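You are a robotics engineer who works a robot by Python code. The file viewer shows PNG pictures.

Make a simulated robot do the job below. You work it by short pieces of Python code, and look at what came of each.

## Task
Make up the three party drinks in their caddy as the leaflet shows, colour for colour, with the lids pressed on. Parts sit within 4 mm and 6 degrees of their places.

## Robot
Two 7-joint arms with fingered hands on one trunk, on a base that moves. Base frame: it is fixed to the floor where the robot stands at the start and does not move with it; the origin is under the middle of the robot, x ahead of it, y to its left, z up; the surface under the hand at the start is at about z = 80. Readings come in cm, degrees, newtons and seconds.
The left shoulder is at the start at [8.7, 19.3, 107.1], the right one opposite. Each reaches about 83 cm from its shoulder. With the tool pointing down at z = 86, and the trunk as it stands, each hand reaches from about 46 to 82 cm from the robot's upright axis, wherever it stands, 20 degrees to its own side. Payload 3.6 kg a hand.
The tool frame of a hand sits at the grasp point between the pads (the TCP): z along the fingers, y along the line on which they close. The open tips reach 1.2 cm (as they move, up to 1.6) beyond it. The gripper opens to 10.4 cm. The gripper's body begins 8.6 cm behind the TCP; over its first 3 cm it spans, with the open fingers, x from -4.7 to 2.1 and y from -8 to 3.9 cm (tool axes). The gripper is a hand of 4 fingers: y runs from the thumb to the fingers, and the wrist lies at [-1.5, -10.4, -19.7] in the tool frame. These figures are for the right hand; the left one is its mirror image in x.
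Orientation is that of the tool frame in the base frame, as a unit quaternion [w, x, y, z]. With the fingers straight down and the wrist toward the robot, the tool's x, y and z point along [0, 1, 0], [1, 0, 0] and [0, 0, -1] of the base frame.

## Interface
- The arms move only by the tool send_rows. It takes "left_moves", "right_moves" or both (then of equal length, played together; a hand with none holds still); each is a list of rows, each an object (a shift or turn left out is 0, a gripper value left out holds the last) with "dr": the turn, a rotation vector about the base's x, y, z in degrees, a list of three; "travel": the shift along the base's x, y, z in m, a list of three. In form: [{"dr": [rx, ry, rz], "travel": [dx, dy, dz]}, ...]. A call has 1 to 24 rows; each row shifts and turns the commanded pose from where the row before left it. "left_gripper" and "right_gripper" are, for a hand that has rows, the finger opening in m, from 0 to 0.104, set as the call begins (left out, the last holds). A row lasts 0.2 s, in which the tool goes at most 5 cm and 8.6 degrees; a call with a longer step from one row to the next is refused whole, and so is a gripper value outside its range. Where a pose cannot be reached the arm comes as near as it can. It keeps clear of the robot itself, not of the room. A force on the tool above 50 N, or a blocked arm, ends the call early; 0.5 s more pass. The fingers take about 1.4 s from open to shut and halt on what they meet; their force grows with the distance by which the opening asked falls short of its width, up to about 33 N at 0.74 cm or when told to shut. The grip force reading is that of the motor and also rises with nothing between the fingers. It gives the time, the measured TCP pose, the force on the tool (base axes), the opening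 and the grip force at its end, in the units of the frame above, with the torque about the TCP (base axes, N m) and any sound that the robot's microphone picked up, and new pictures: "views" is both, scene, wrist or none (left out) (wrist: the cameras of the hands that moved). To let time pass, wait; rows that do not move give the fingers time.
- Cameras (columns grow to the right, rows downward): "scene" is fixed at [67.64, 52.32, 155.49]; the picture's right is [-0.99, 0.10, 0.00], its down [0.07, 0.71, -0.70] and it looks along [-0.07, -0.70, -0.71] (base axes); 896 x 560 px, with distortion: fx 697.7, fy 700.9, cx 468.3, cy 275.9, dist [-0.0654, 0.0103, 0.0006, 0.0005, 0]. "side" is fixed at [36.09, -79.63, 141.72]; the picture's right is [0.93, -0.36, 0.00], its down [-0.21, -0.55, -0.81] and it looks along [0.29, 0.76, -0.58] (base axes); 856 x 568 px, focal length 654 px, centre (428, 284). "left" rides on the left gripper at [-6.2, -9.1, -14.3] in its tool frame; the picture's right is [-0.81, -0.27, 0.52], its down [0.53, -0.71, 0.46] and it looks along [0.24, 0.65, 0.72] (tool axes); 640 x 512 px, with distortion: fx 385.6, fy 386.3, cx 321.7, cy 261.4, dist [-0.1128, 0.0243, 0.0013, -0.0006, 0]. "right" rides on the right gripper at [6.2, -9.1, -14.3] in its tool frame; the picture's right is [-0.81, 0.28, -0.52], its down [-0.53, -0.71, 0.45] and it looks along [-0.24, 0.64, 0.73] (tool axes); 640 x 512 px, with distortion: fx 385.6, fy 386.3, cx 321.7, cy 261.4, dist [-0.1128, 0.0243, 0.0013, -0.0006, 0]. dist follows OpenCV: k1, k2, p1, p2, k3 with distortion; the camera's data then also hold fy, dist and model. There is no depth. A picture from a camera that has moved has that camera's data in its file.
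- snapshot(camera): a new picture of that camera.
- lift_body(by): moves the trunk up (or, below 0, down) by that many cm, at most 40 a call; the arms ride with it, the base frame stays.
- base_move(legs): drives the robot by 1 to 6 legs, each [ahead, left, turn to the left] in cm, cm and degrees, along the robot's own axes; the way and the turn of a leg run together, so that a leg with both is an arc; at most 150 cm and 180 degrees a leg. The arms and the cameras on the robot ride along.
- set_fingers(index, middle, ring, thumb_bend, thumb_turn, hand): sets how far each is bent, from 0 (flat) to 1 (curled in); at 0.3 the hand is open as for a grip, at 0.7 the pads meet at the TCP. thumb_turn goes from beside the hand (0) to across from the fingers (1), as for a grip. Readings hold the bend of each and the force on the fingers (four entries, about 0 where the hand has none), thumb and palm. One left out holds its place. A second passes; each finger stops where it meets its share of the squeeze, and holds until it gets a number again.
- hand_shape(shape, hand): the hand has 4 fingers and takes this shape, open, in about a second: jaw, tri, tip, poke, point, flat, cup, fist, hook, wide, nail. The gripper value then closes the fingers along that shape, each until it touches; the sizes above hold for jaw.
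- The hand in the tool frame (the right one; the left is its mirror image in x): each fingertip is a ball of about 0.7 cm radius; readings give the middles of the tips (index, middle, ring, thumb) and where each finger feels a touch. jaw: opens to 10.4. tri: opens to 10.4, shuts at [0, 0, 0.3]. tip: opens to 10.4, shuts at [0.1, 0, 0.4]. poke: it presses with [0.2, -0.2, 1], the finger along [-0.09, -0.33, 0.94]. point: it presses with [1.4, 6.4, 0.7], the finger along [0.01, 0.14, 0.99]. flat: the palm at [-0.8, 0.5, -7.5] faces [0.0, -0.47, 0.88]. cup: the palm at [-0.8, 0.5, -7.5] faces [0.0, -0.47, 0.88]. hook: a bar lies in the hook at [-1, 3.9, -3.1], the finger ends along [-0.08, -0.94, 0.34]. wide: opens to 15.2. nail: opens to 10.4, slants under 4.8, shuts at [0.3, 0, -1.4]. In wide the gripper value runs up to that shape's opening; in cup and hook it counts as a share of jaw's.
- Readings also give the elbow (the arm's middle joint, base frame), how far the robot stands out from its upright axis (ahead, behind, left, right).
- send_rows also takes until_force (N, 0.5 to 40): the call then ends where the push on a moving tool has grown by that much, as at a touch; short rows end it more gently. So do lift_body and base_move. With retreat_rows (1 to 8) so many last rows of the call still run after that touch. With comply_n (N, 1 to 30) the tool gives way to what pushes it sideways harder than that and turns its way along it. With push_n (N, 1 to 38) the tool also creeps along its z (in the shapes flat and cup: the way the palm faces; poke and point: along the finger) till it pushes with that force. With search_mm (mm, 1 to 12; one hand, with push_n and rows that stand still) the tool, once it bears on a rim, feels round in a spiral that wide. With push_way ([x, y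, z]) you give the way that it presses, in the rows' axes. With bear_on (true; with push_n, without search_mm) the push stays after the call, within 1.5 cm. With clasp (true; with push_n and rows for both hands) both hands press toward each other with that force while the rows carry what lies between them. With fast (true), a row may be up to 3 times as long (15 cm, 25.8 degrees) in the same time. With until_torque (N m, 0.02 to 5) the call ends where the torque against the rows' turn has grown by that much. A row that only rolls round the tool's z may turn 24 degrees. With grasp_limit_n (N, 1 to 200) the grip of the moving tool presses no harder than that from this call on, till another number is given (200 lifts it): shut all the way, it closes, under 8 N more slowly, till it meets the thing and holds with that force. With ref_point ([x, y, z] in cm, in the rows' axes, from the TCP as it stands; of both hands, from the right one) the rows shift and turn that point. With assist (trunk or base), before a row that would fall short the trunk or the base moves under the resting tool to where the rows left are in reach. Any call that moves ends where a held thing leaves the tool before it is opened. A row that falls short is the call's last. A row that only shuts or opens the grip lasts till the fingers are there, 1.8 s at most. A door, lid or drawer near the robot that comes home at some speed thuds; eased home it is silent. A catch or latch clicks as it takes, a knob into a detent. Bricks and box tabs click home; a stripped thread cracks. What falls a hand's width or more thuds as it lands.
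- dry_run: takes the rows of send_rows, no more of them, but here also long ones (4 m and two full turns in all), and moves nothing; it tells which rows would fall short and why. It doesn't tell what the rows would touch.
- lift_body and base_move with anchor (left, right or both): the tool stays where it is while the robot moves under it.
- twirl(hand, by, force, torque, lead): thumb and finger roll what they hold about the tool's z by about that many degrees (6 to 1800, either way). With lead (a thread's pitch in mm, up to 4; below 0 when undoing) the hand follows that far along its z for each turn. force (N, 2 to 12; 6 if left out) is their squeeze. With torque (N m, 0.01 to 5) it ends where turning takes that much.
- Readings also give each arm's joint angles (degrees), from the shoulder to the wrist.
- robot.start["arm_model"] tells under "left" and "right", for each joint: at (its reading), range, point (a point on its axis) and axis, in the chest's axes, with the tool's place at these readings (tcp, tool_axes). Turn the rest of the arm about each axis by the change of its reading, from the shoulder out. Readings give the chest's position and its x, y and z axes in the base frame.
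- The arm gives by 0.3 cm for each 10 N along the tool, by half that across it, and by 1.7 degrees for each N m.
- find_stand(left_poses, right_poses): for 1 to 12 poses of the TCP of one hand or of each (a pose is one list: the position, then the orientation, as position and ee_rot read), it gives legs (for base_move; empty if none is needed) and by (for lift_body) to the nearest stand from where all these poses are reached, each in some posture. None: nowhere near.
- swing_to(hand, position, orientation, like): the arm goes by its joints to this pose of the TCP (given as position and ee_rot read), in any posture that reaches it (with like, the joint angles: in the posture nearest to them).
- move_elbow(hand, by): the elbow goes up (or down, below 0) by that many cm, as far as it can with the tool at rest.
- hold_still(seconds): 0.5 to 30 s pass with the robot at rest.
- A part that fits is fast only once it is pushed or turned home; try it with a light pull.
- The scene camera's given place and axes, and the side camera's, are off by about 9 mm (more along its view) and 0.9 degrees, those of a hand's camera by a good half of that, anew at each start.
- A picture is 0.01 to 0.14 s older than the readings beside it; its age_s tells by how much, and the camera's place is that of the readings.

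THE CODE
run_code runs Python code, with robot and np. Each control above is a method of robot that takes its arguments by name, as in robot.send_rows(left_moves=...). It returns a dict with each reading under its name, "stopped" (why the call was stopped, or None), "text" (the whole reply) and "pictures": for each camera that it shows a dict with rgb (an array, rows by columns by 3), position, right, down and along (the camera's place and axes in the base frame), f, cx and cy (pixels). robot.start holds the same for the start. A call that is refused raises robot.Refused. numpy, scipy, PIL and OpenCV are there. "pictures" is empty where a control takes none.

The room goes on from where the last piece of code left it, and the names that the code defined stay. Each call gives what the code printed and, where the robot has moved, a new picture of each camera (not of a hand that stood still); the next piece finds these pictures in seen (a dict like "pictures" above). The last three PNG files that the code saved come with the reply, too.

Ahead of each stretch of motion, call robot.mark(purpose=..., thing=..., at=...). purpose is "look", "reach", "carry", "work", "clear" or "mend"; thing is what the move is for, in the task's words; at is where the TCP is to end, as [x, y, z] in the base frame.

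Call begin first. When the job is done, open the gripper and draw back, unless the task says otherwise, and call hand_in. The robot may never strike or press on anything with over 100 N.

Request:
begin()

```text
The code runs in /workdir/runs/start0.
time: 0.0
left_position: [43.37, 20.96, 109.34]
left_ee_rot: [-0.001, 0.707, 0.707, 0.001]
left_wrist_force: [0.2, 0.1, -0.7]
left_wrist_torque: [-0.01, 0.01, -0.02]
left_grip_width: 10.35
left_grip_force: 0.0
left_shape: jaw
left_bend: [0.3, 0.3, 0.3, 0.3, 0.97]
left_finger forces: [0.0, 0.0, 0.0, 0.0, 0.1, 0.0]
left_fingertips: [[-0.61, 5.75, 0.27], [1.1, 5.9, 0.4], [2.71, 5.97, 0.0], [0.01, -5.89, 0.26]]
left_joint angles: [127.3, 55.5, -42.7, 125.1, 84.3, -115.2, 60.5]
left_elbow: [27.94, 43.65, 110.3]
right_position: [54.76, -15.96, 110.94]
right_ee_rot: [0.001, 0.707, 0.708, 0.0]
right_wrist_force: [-0.3, 0.4, 0.8]
right_wrist_torque: [0.0, -0.01, -0.03]
right_grip_width: 10.35
right_grip_force: 0.0
right_shape: jaw
right_bend: [0.3, 0.3, 0.3, 0.3, 0.97]
right_finger forces: [0.0, 0.1, 0.1, 0.0, 0.0, 0.0]
right_fingertips: [[0.64, 5.86, 0.28], [-1.11, 5.91, 0.37], [-2.81, 5.87, 0.03], [-0.04, -5.94, 0.21]]
right_joint angles: [130.4, 38.2, -51.7, 100.6, -111.6, 110.6, -129.7]
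right_elbow: [34.24, -36.61, 111.72]
trunk travel left (down, up): [-30.0, 23.6]
robot x, y, heading: [0.22, -0.05, -0.2]
stands out: [62.4, 28.4, 51.5, 44.6]
chest position: [6.98, 0.02, 108.13]
chest axes: [[0.8266, 0.0, -0.5628], [0.0, 1.0, 0.0], [0.5628, 0.0, 0.8266]]
at 0 s; pictures: scene, right, left, side
```

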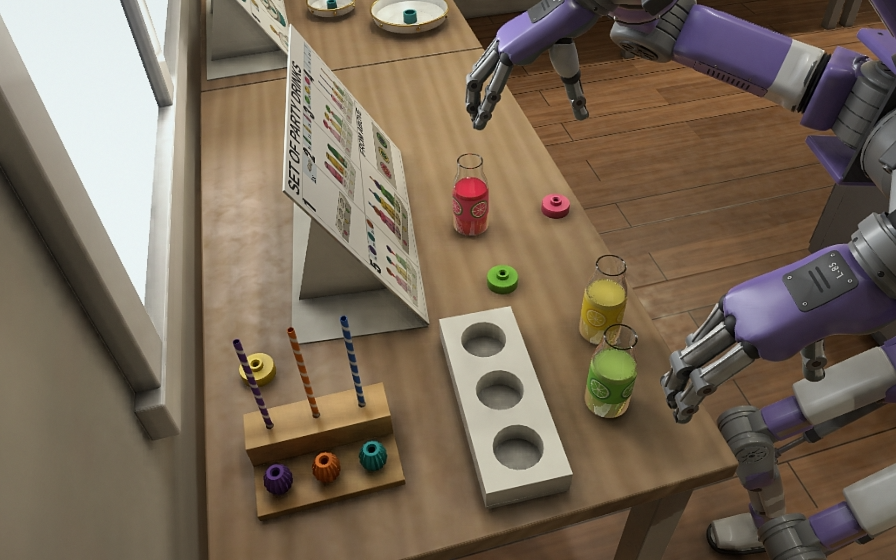

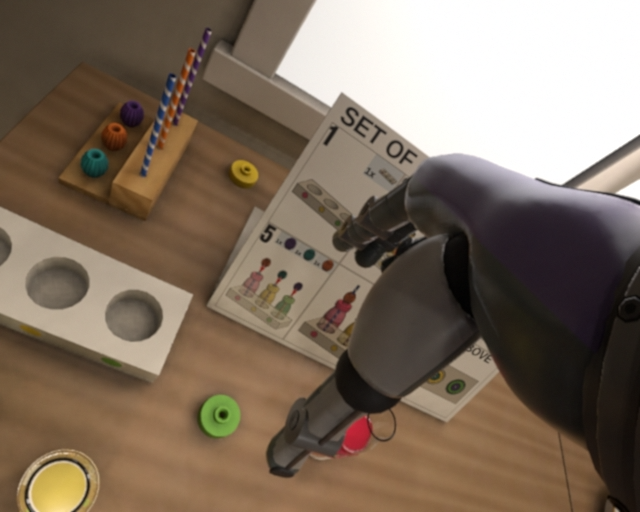

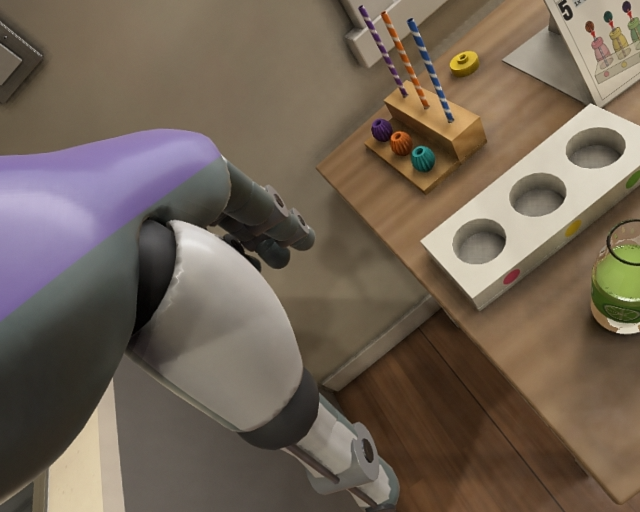

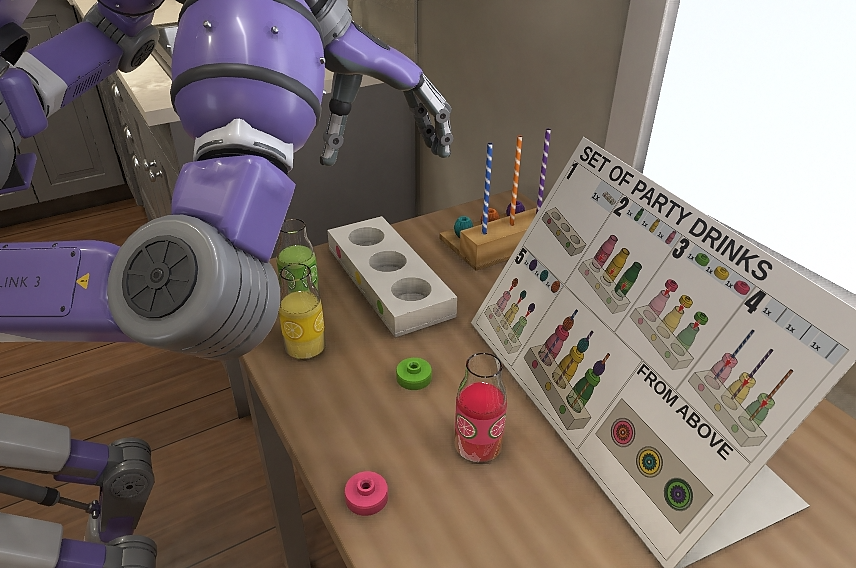

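```python
import numpy as np, cv2
from PIL import Image
S=robot.start
print(S.keys())
P=S['pictures']
for k,v in P.items():
    print(k,{a:(b if a!='rgb' else b.shape) for a,b in v.items()})
    Image.fromarray(v['rgb']).save(f'start_{k}.png') if False else None
def crop(img,x0,y0,x1,y1,s,name):
    c=img[y0:y1,x0:x1]
    c=cv2.resize(c,None,fx=s,fy=s,interpolation=cv2.INTER_CUBIC)
    Image.fromarray(c).save(name)
img=P['side']['rgb']
src=np.float32([[583,136],[880,325],[668,568],[472,322]])
H=cv2.getPerspectiveTransform(src,np.float32([[0,0],[1500,0],[1500,1050],[0,1050]]))
Image.fromarray(cv2.warpPerspective(img,H,(1500,1050),flags=cv2.INTER_CUBIC)).save('leaf.png')
crop(img,460,120,856,568,3,'leaf2.png')
print(S['arm_model'])
```

```text
dict_keys(['stopped', 'text', 'time', 'left_position', 'left_ee_rot', 'left_wrist_force', 'left_wrist_torque', 'left_grip_width', 'left_grip_force', 'left_shape', 'left_bend', 'left_finger forces', 'left_fingertips', 'left_joint angles', 'left_elbow', 'right_position', 'right_ee_rot', 'right_wrist_force', 'right_wrist_torque', 'right_grip_width', 'right_grip_force', 'right_shape', 'right_bend', 'right_finger forces', 'right_fingertips', 'right_joint angles', 'right_elbow', 'trunk travel left (down, up)', 'robot x, y, heading', 'stands out', 'chest position', 'chest axes', 'pictures', 'arm_model'])
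scene {'position': array([ 67.64,  52.32, 155.49]), 'right': array([-0.995 ,  0.1003,  0.    ]), 'down': array([ 0.0714,  0.7085, -0.7021]), 'along': array([-0.0704, -0.6985, -0.7121]), 'f': 697.7, 'cx': 468.3, 'cy': 275.9, 'fy': 700.9, 'dist': array([-0.0654,  0.0103,  0.0006,  0.0005,  0.    ]), 'model': 'radial', 'age_s': 0.116, 'rgb': (560, 896, 3)}
right {'position': array([ 45.8 ,  -9.75, 125.26]), 'right': array([ 0.2744, -0.8111,  0.5165]), 'down': array([-0.7137, -0.5318, -0.4558]), 'along': array([ 0.6445, -0.2436, -0.7249]), 'f': 385.6, 'cx': 321.7, 'cy': 261.4, 'fy': 386.3, 'dist': array([-0.1128,  0.0243,  0.0013, -0.0006,  0.    ]), 'model': 'radial', 'age_s': 0.115, 'rgb': (512, 640, 3)}
left {'position': array([ 34.13,  14.58, 123.77]), 'right': array([-0.2761, -0.8097, -0.5178]), 'down': array([-0.7122,  0.534 , -0.4556]), 'along': array([ 0.6454,  0.243 , -0.7242]), 'f': 385.6, 'cx': 321.7, 'cy': 261.4, 'fy': 386.3, 'dist': array([-0.1128,  0.0243,  0.0013, -0.0006,  0.    ]), 'model': 'radial', 'age_s': 0.116, 'rgb': (512, 640, 3)}
side {'position': array([ 36.09, -79.63, 141.72]), 'right': array([ 0.934 , -0.3572,  0.    ]), 'down': array([-0.2086, -0.5455, -0.8117]), 'along': array([ 0.2899,  0.7582, -0.5841]), 'f': 653.5, 'cx': 428.0, 'cy': 284.0, 'age_s': 0.106, 'rgb': (568, 856, 3)}
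{'left': {'at': [127.28, 55.47, -42.73, 125.12, 84.34, -115.17, 60.53], 'range': [[-66.0, 170.0], [-23.0, 147.0], [-147.0, 147.0], [2.0, 144.0], [-164.0, 164.0], [-115.0, 115.0], [-172.0, 172.0]], 'point': [[2.0, 12.46, 0.0], [2.0, 19.26, 0.0], [6.22, 26.97, 3.21], [16.07, 43.84, 13.4], [14.76, 37.89, 20.91], [9.67, 22.45, 31.83], [14.88, 22.45, 30.06]], 'axis': [[0.0, -1.0, 0.0], [-0.6057, 0.0, 0.7957], [-0.4511, -0.8238, -0.3433], [0.8925, -0.4164, -0.1735], [0.2596, 0.7886, -0.5574], [-0.2792, -0.4913, -0.825], [-0.9471, -0.0007, 0.3209]], 'slides': [False, False, False, False, False, False, False], 'tcp': [29.42, 20.97, 21.41], 'tool_axes': [[-0.0004, 1.0, 0.0009], [0.8263, -0.0001, 0.5633], [0.5633, 0.001, -0.8263]]}, 'right': {'at': [130.4, 38.2, -51.7, 100.63, -111.61, 110.63, -129.7], 'range': [[-66.0, 170.0], [-23.0, 147.0], [-147.0, 147.0], [2.0, 144.0], [-164.0, 164.0], [-115.0, 115.0], [-172.0, 172.0]], 'point': [[2.0, -12.46, 0.0], [2.0, -19.26, 0.0], [7.6, -25.05, 4.77], [20.58, -36.76, 18.18], [20.97, -31.56, 26.33], [18.19, -17.46, 39.62], [23.4, -17.46, 37.86]], 'axis': [[0.0, -1.0, 0.0], [0.6482, 0.0, -0.7615], [0.5984, -0.6185, 0.5093], [-0.8006, -0.487, 0.3492], [-0.142, 0.7202, 0.679], [-0.2465, 0.6387, -0.7289], [0.9472, -0.0002, -0.3205]], 'slides': [False, False, False, False, False, False, False], 'tcp': [37.93, -15.96, 29.22], 'tool_axes': [[0.0001, 1.0, -0.0003], [0.8261, 0.0, 0.5636], [0.5636, -0.0003, -0.8261]]}}
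at 0 s; pictures: leaf.png, leaf2.png
```

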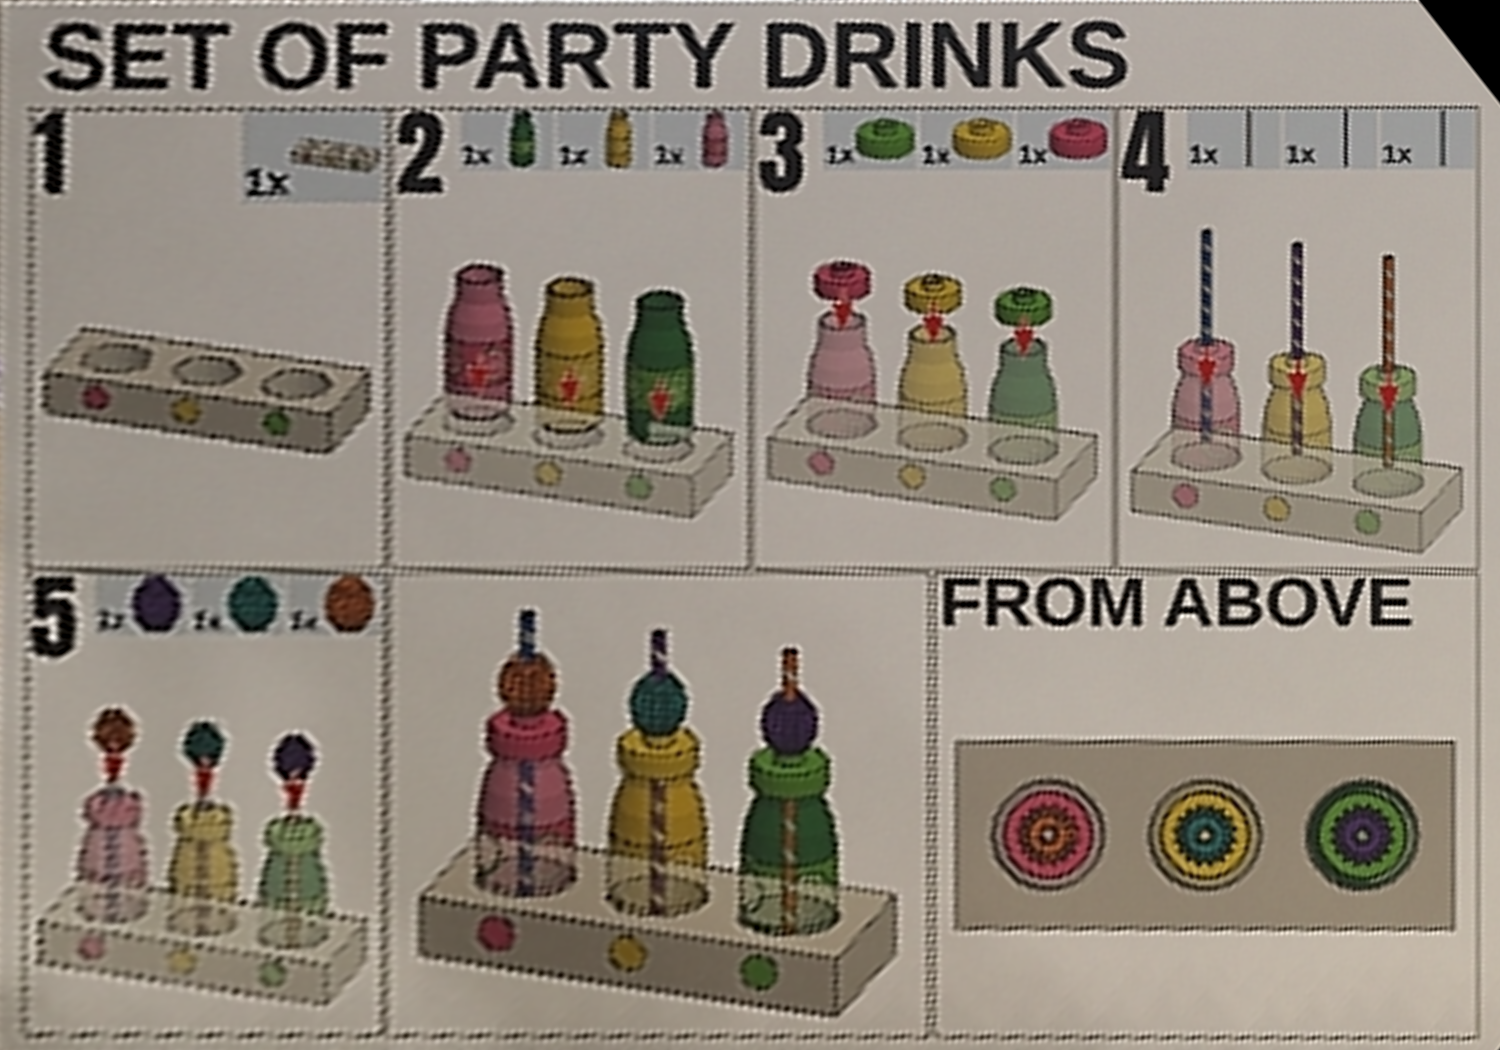

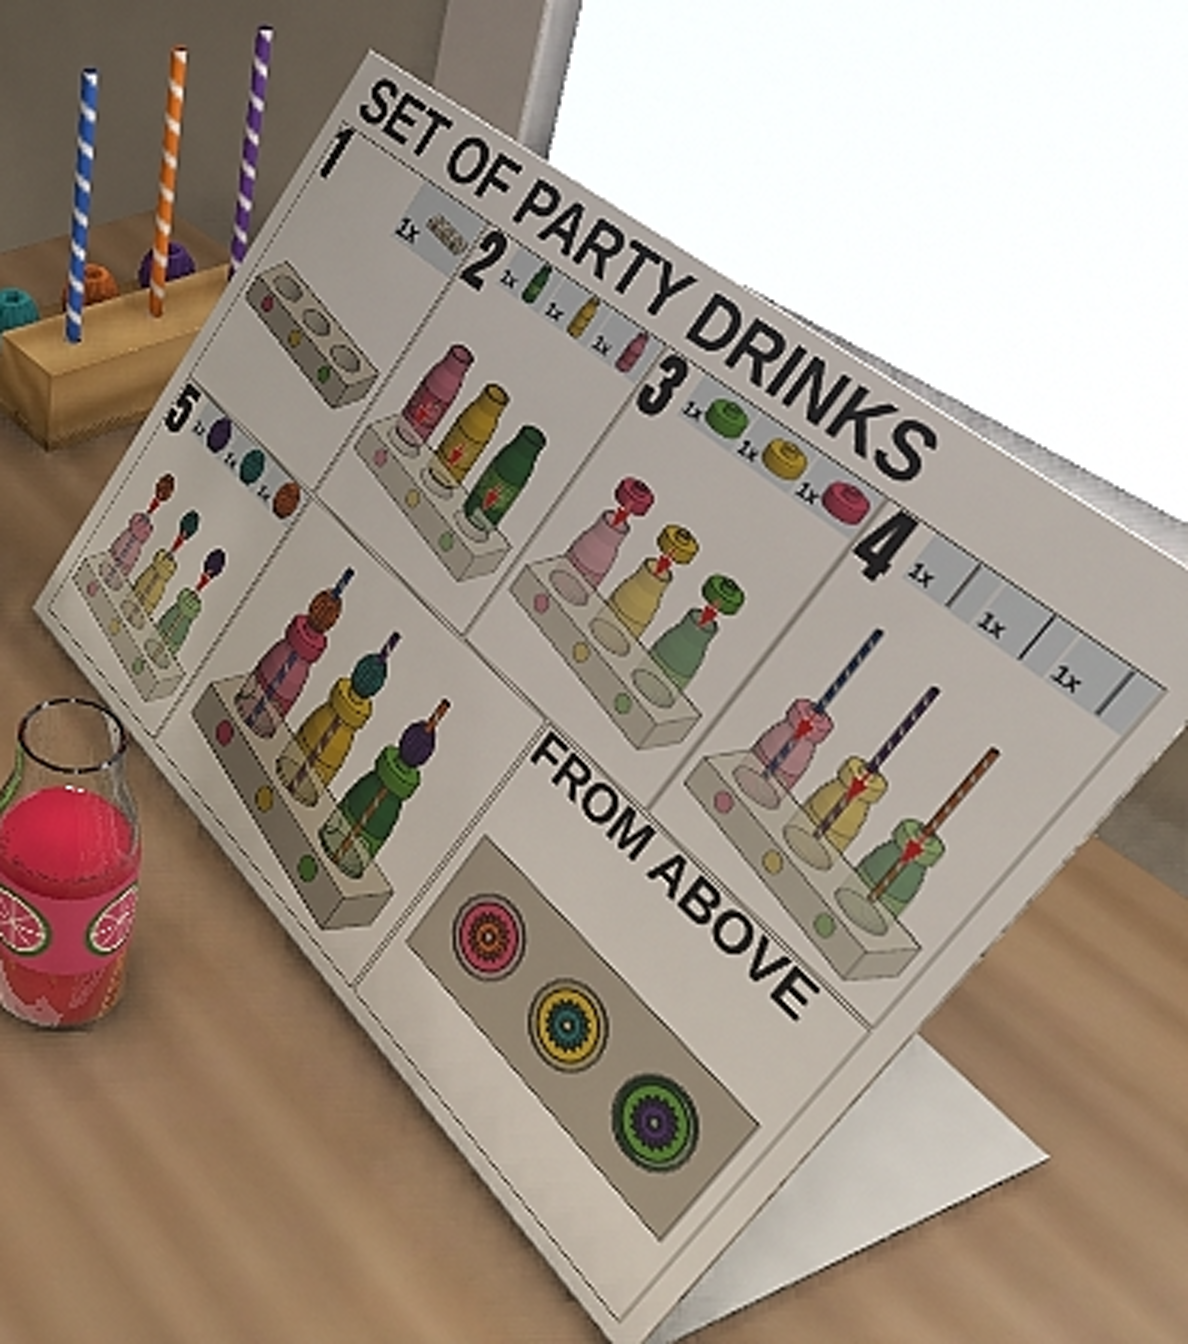

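```python
def gcrop(img,x0,y0,x1,y1,s,name=None,step=10,marks=None):
    c=img[y0:y1,x0:x1]
    c=cv2.resize(c,None,fx=s,fy=s,interpolation=cv2.INTER_CUBIC).copy()
    for x in range((x0//step+1)*step,x1,step):
        X=int((x-x0+0.5)*s)
        cv2.line(c,(X,0),(X,8),(255,255,0),1); cv2.line(c,(X,c.shape[0]-8),(X,c.shape[0]),(255,255,0),1)
        if x%(2*step)==0: cv2.putText(c,str(x),(X-14,20),cv2.FONT_HERSHEY_SIMPLEX,0.4,(255,255,0),1)
    for y in range((y0//step+1)*step,y1,step):
        Y=int((y-y0+0.5)*s)
        cv2.line(c,(0,Y),(8,Y),(255,255,0),1); cv2.line(c,(c.shape[1]-8,Y),(c.shape[1],Y),(255,255,0),1)
        if y%(2*step)==0: cv2.putText(c,str(y),(10,Y+4),cv2.FONT_HERSHEY_SIMPLEX,0.4,(255,255,0),1)
    if marks is not None:
        for m in marks:
            cv2.circle(c,(int(round((m[0]-x0+0.5)*s)),int(round((m[1]-y0+0.5)*s))),1,(0,255,255),-1)
    if name: Image.fromarray(c).save(name)
    return c
gcrop(P['scene']['rgb'],220,300,420,530,5,'a.png');
gcrop(P['scene']['rgb'],425,240,665,520,5,'b.png');
gcrop(P['side']['rgb'],260,110,560,380,4,'c.png');
```

```text
at 0 s; pictures: a.png, b.png, c.png
```

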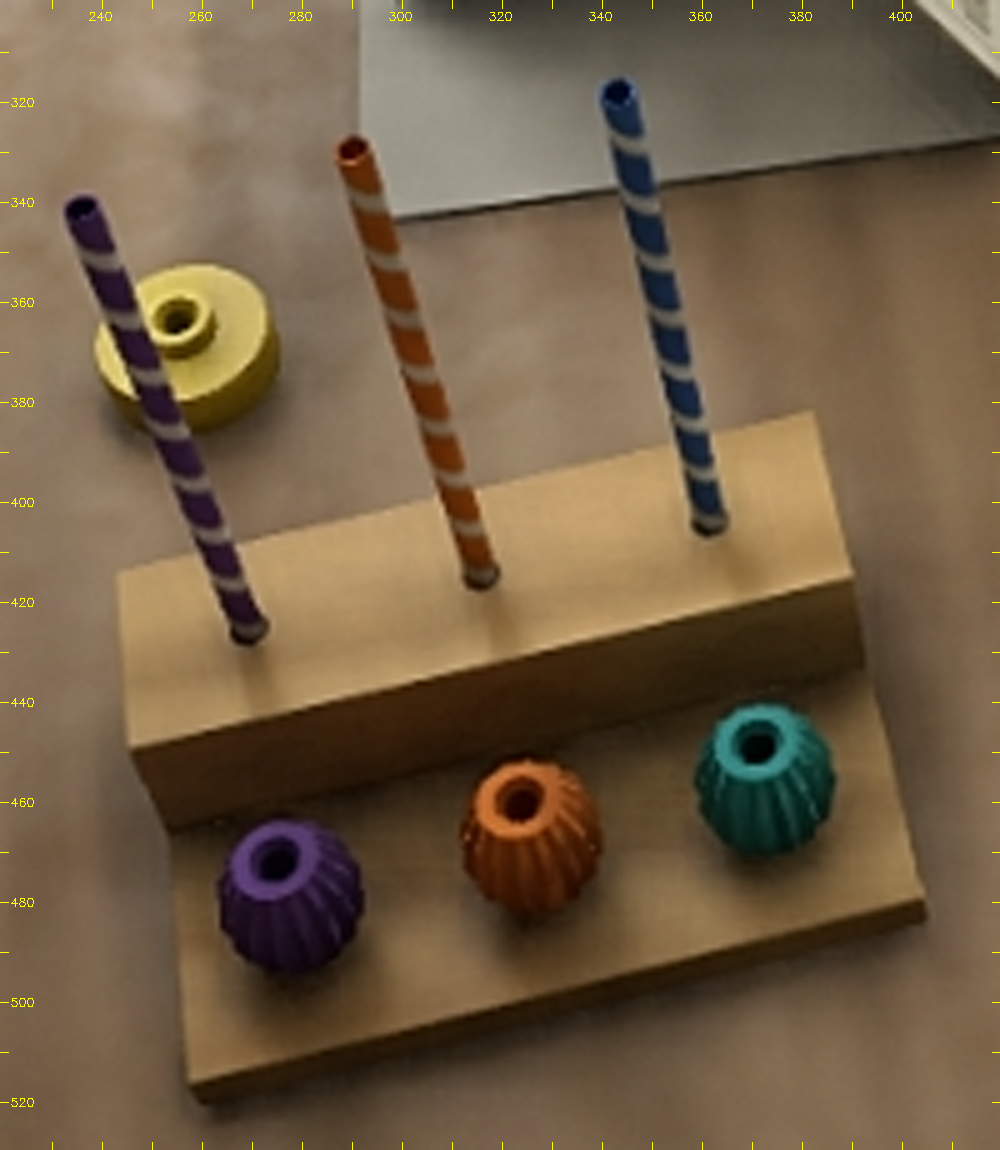

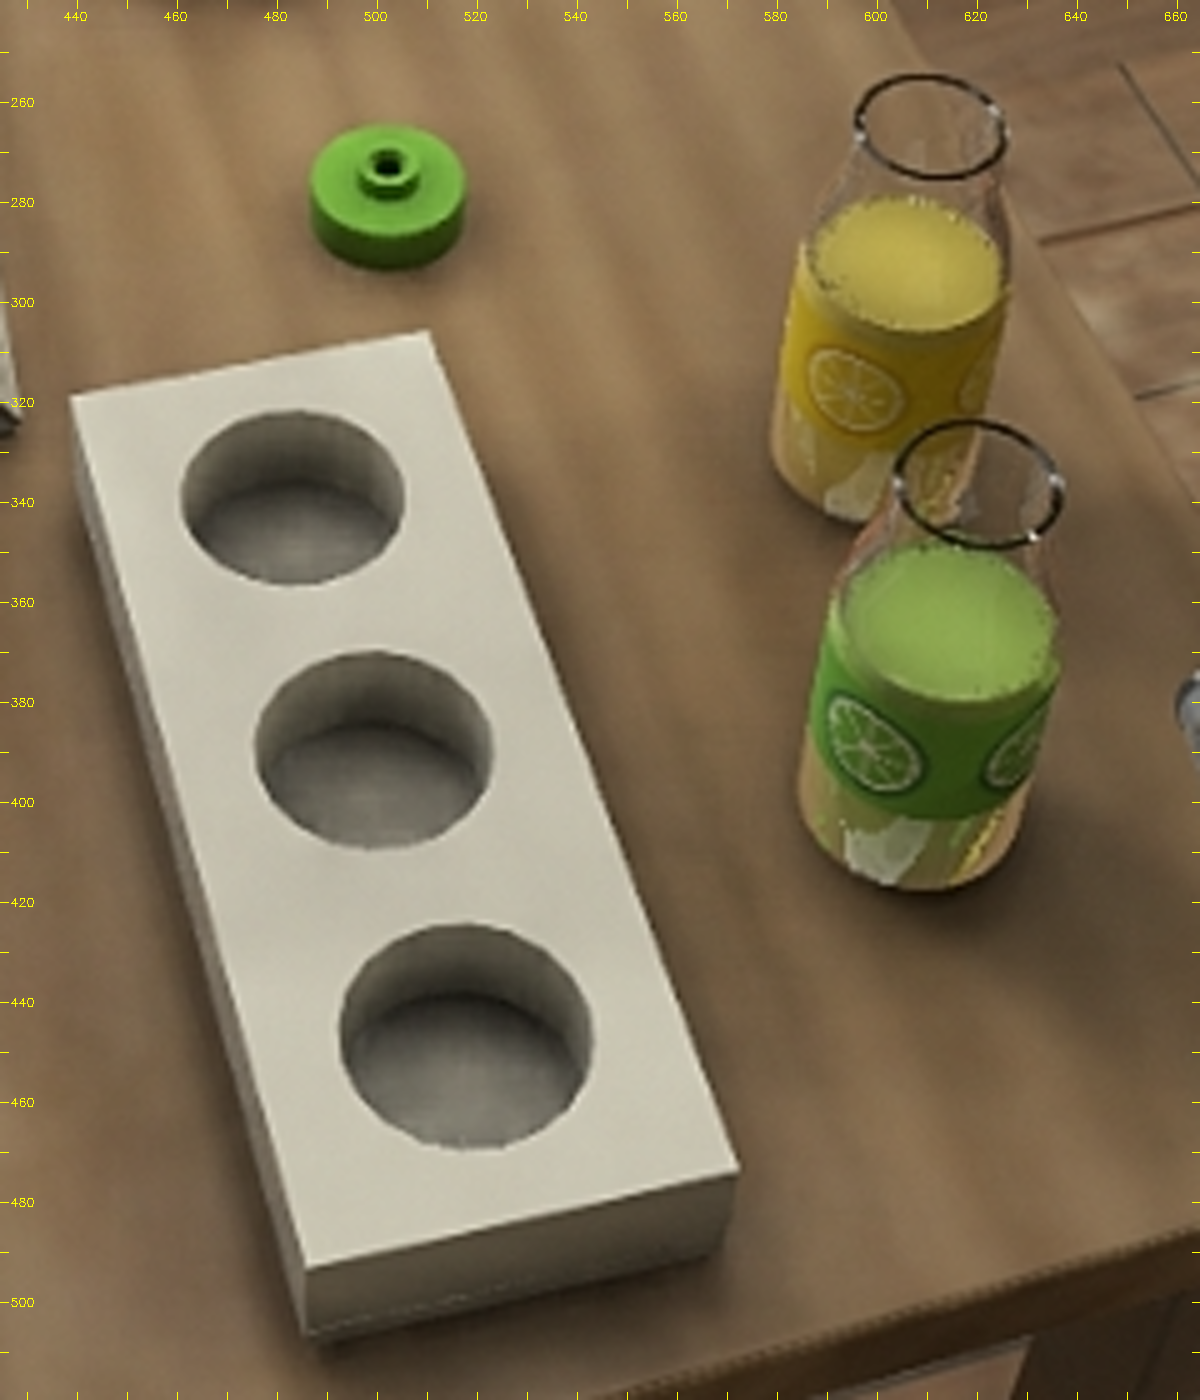

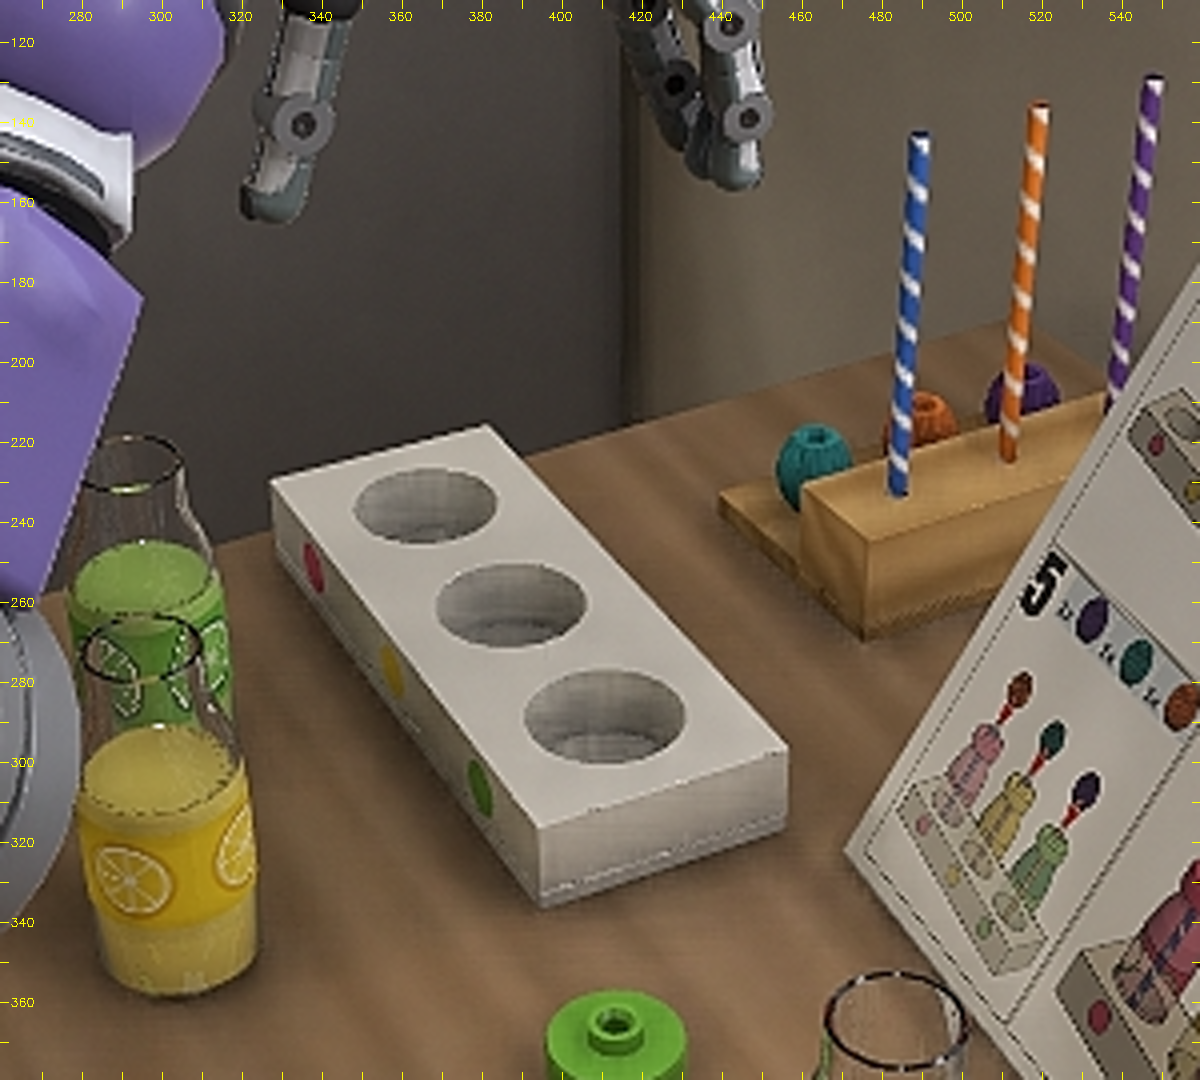

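```python
gcrop(P['left']['rgb'],340,0,640,340,4,'a.png');
gcrop(P['right']['rgb'],0,10,290,290,4,'b.png');
gcrop(P['right']['rgb'],0,240,410,512,3,'c.png');
```

```text
at 0 s; pictures: a.png, b.png, c.png
```

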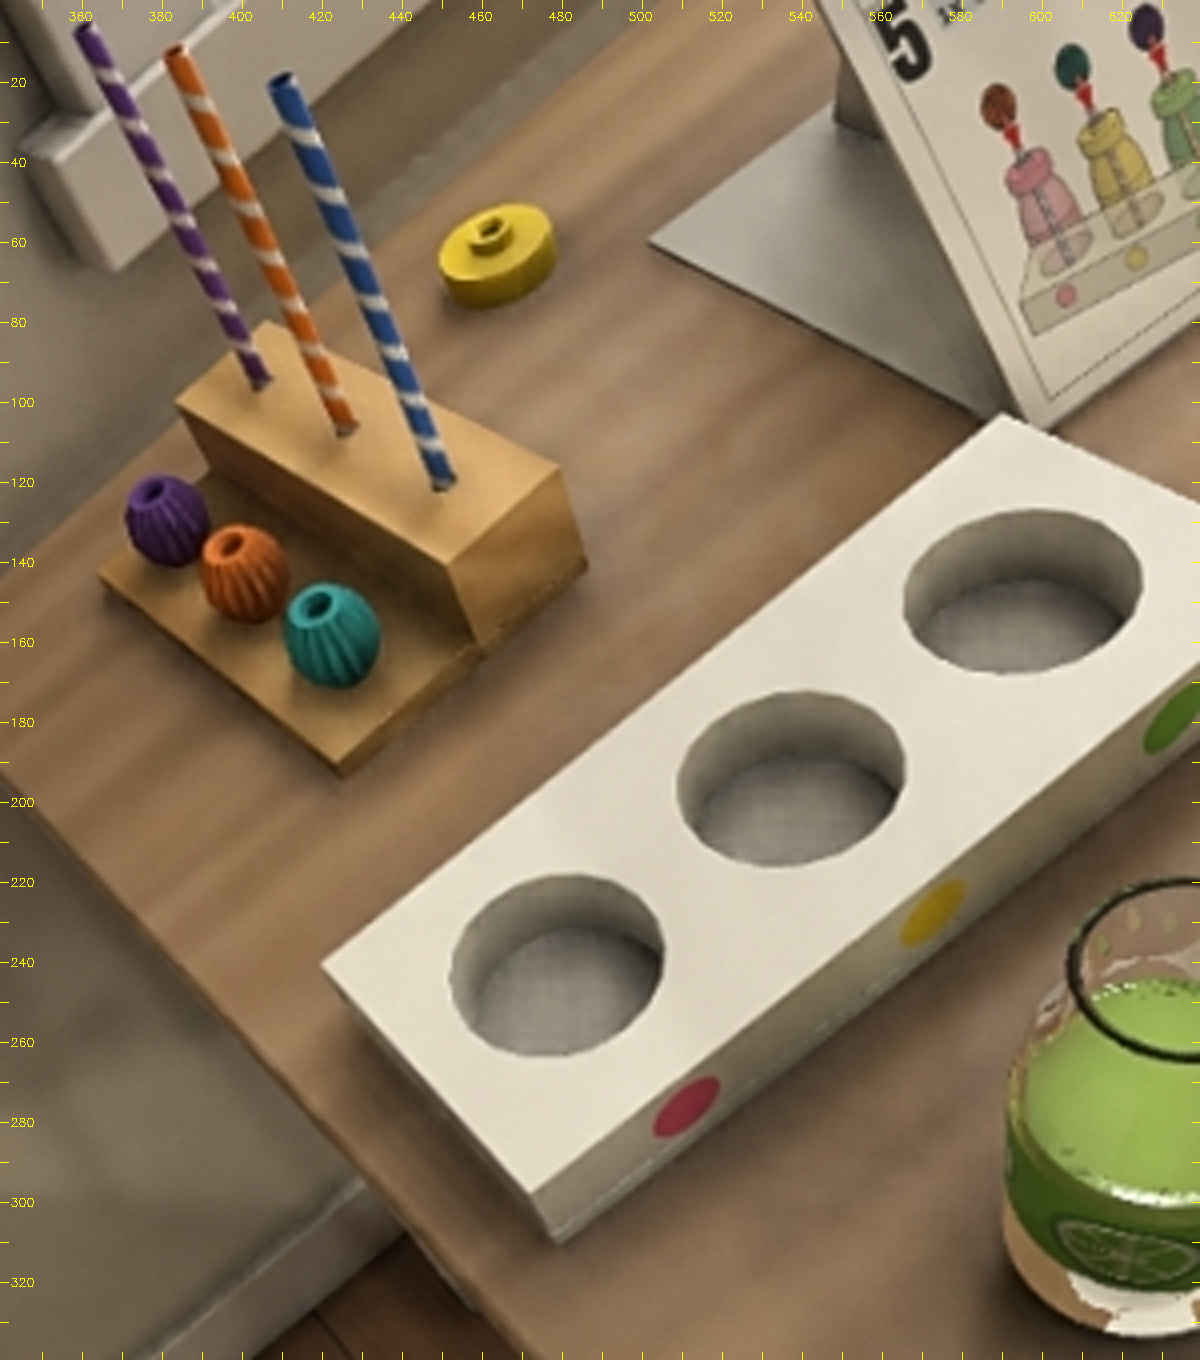

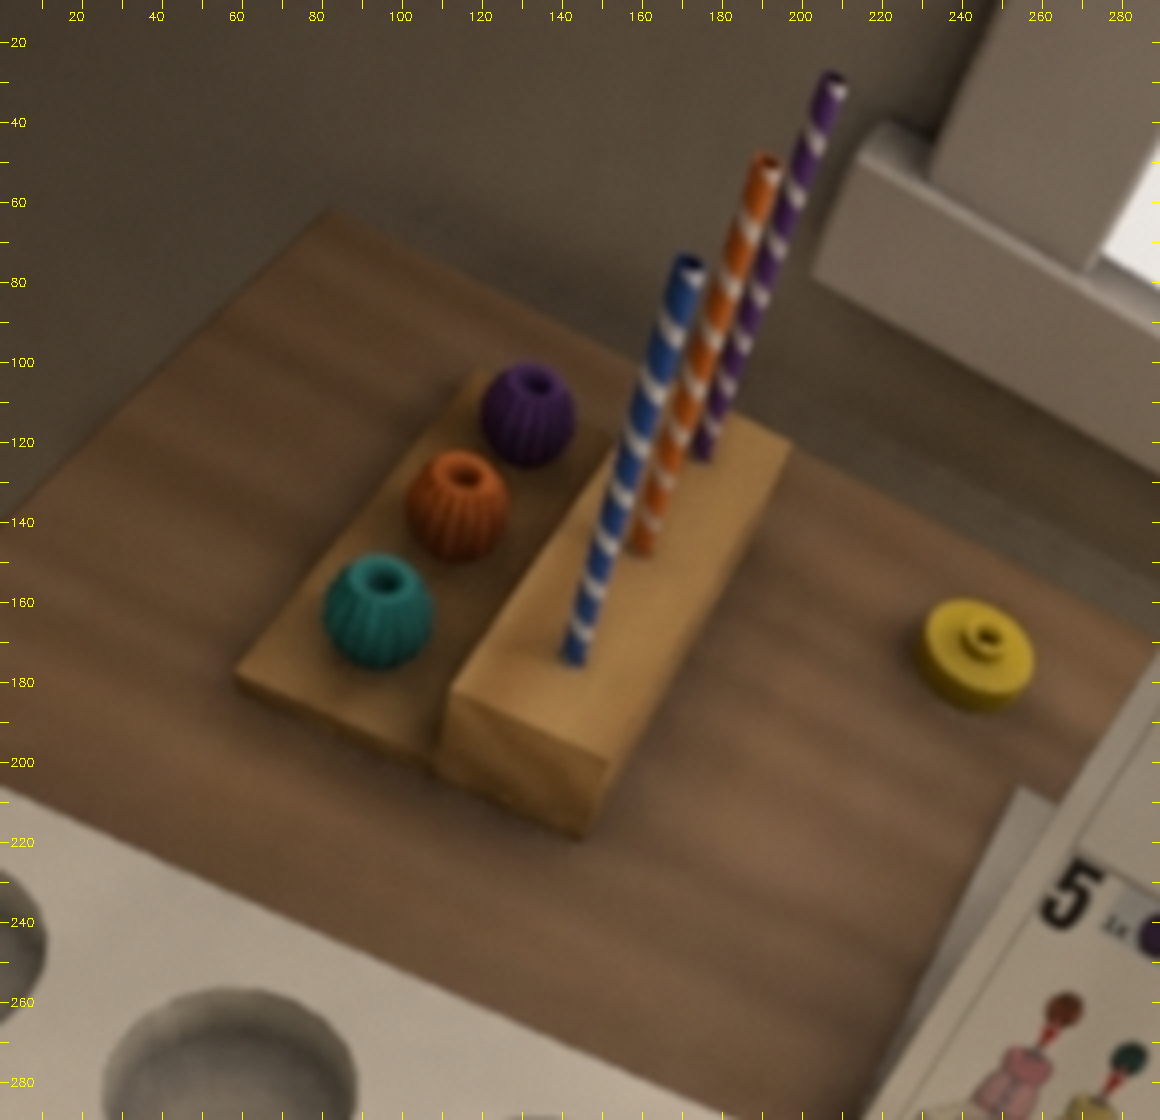

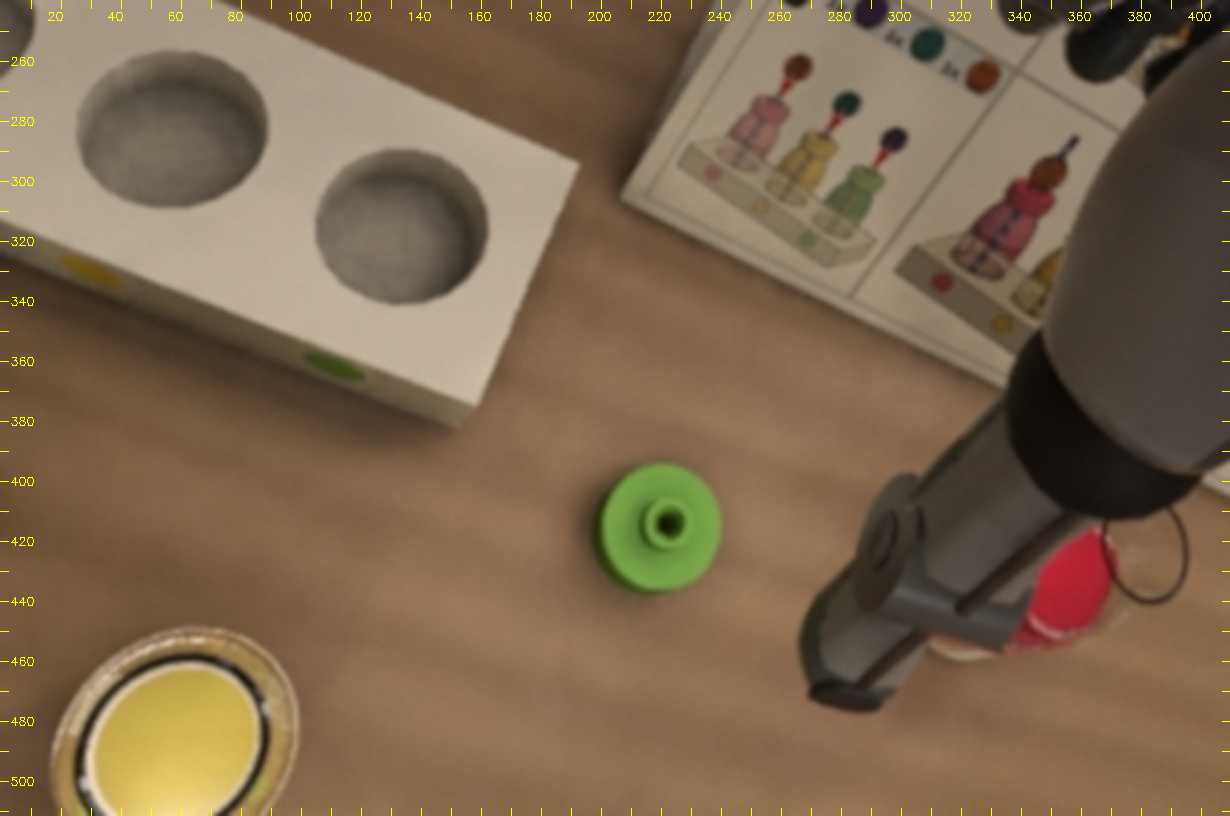

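```python
gcrop(P['scene']['rgb'],430,40,630,260,5,'a.png');
gcrop(P['side']['rgb'],330,340,530,530,5,'b.png');
gcrop(P['scene']['rgb'],640,280,860,440,5,'c.png');
```

```text
at 0 s; pictures: a.png, b.png, c.png
```

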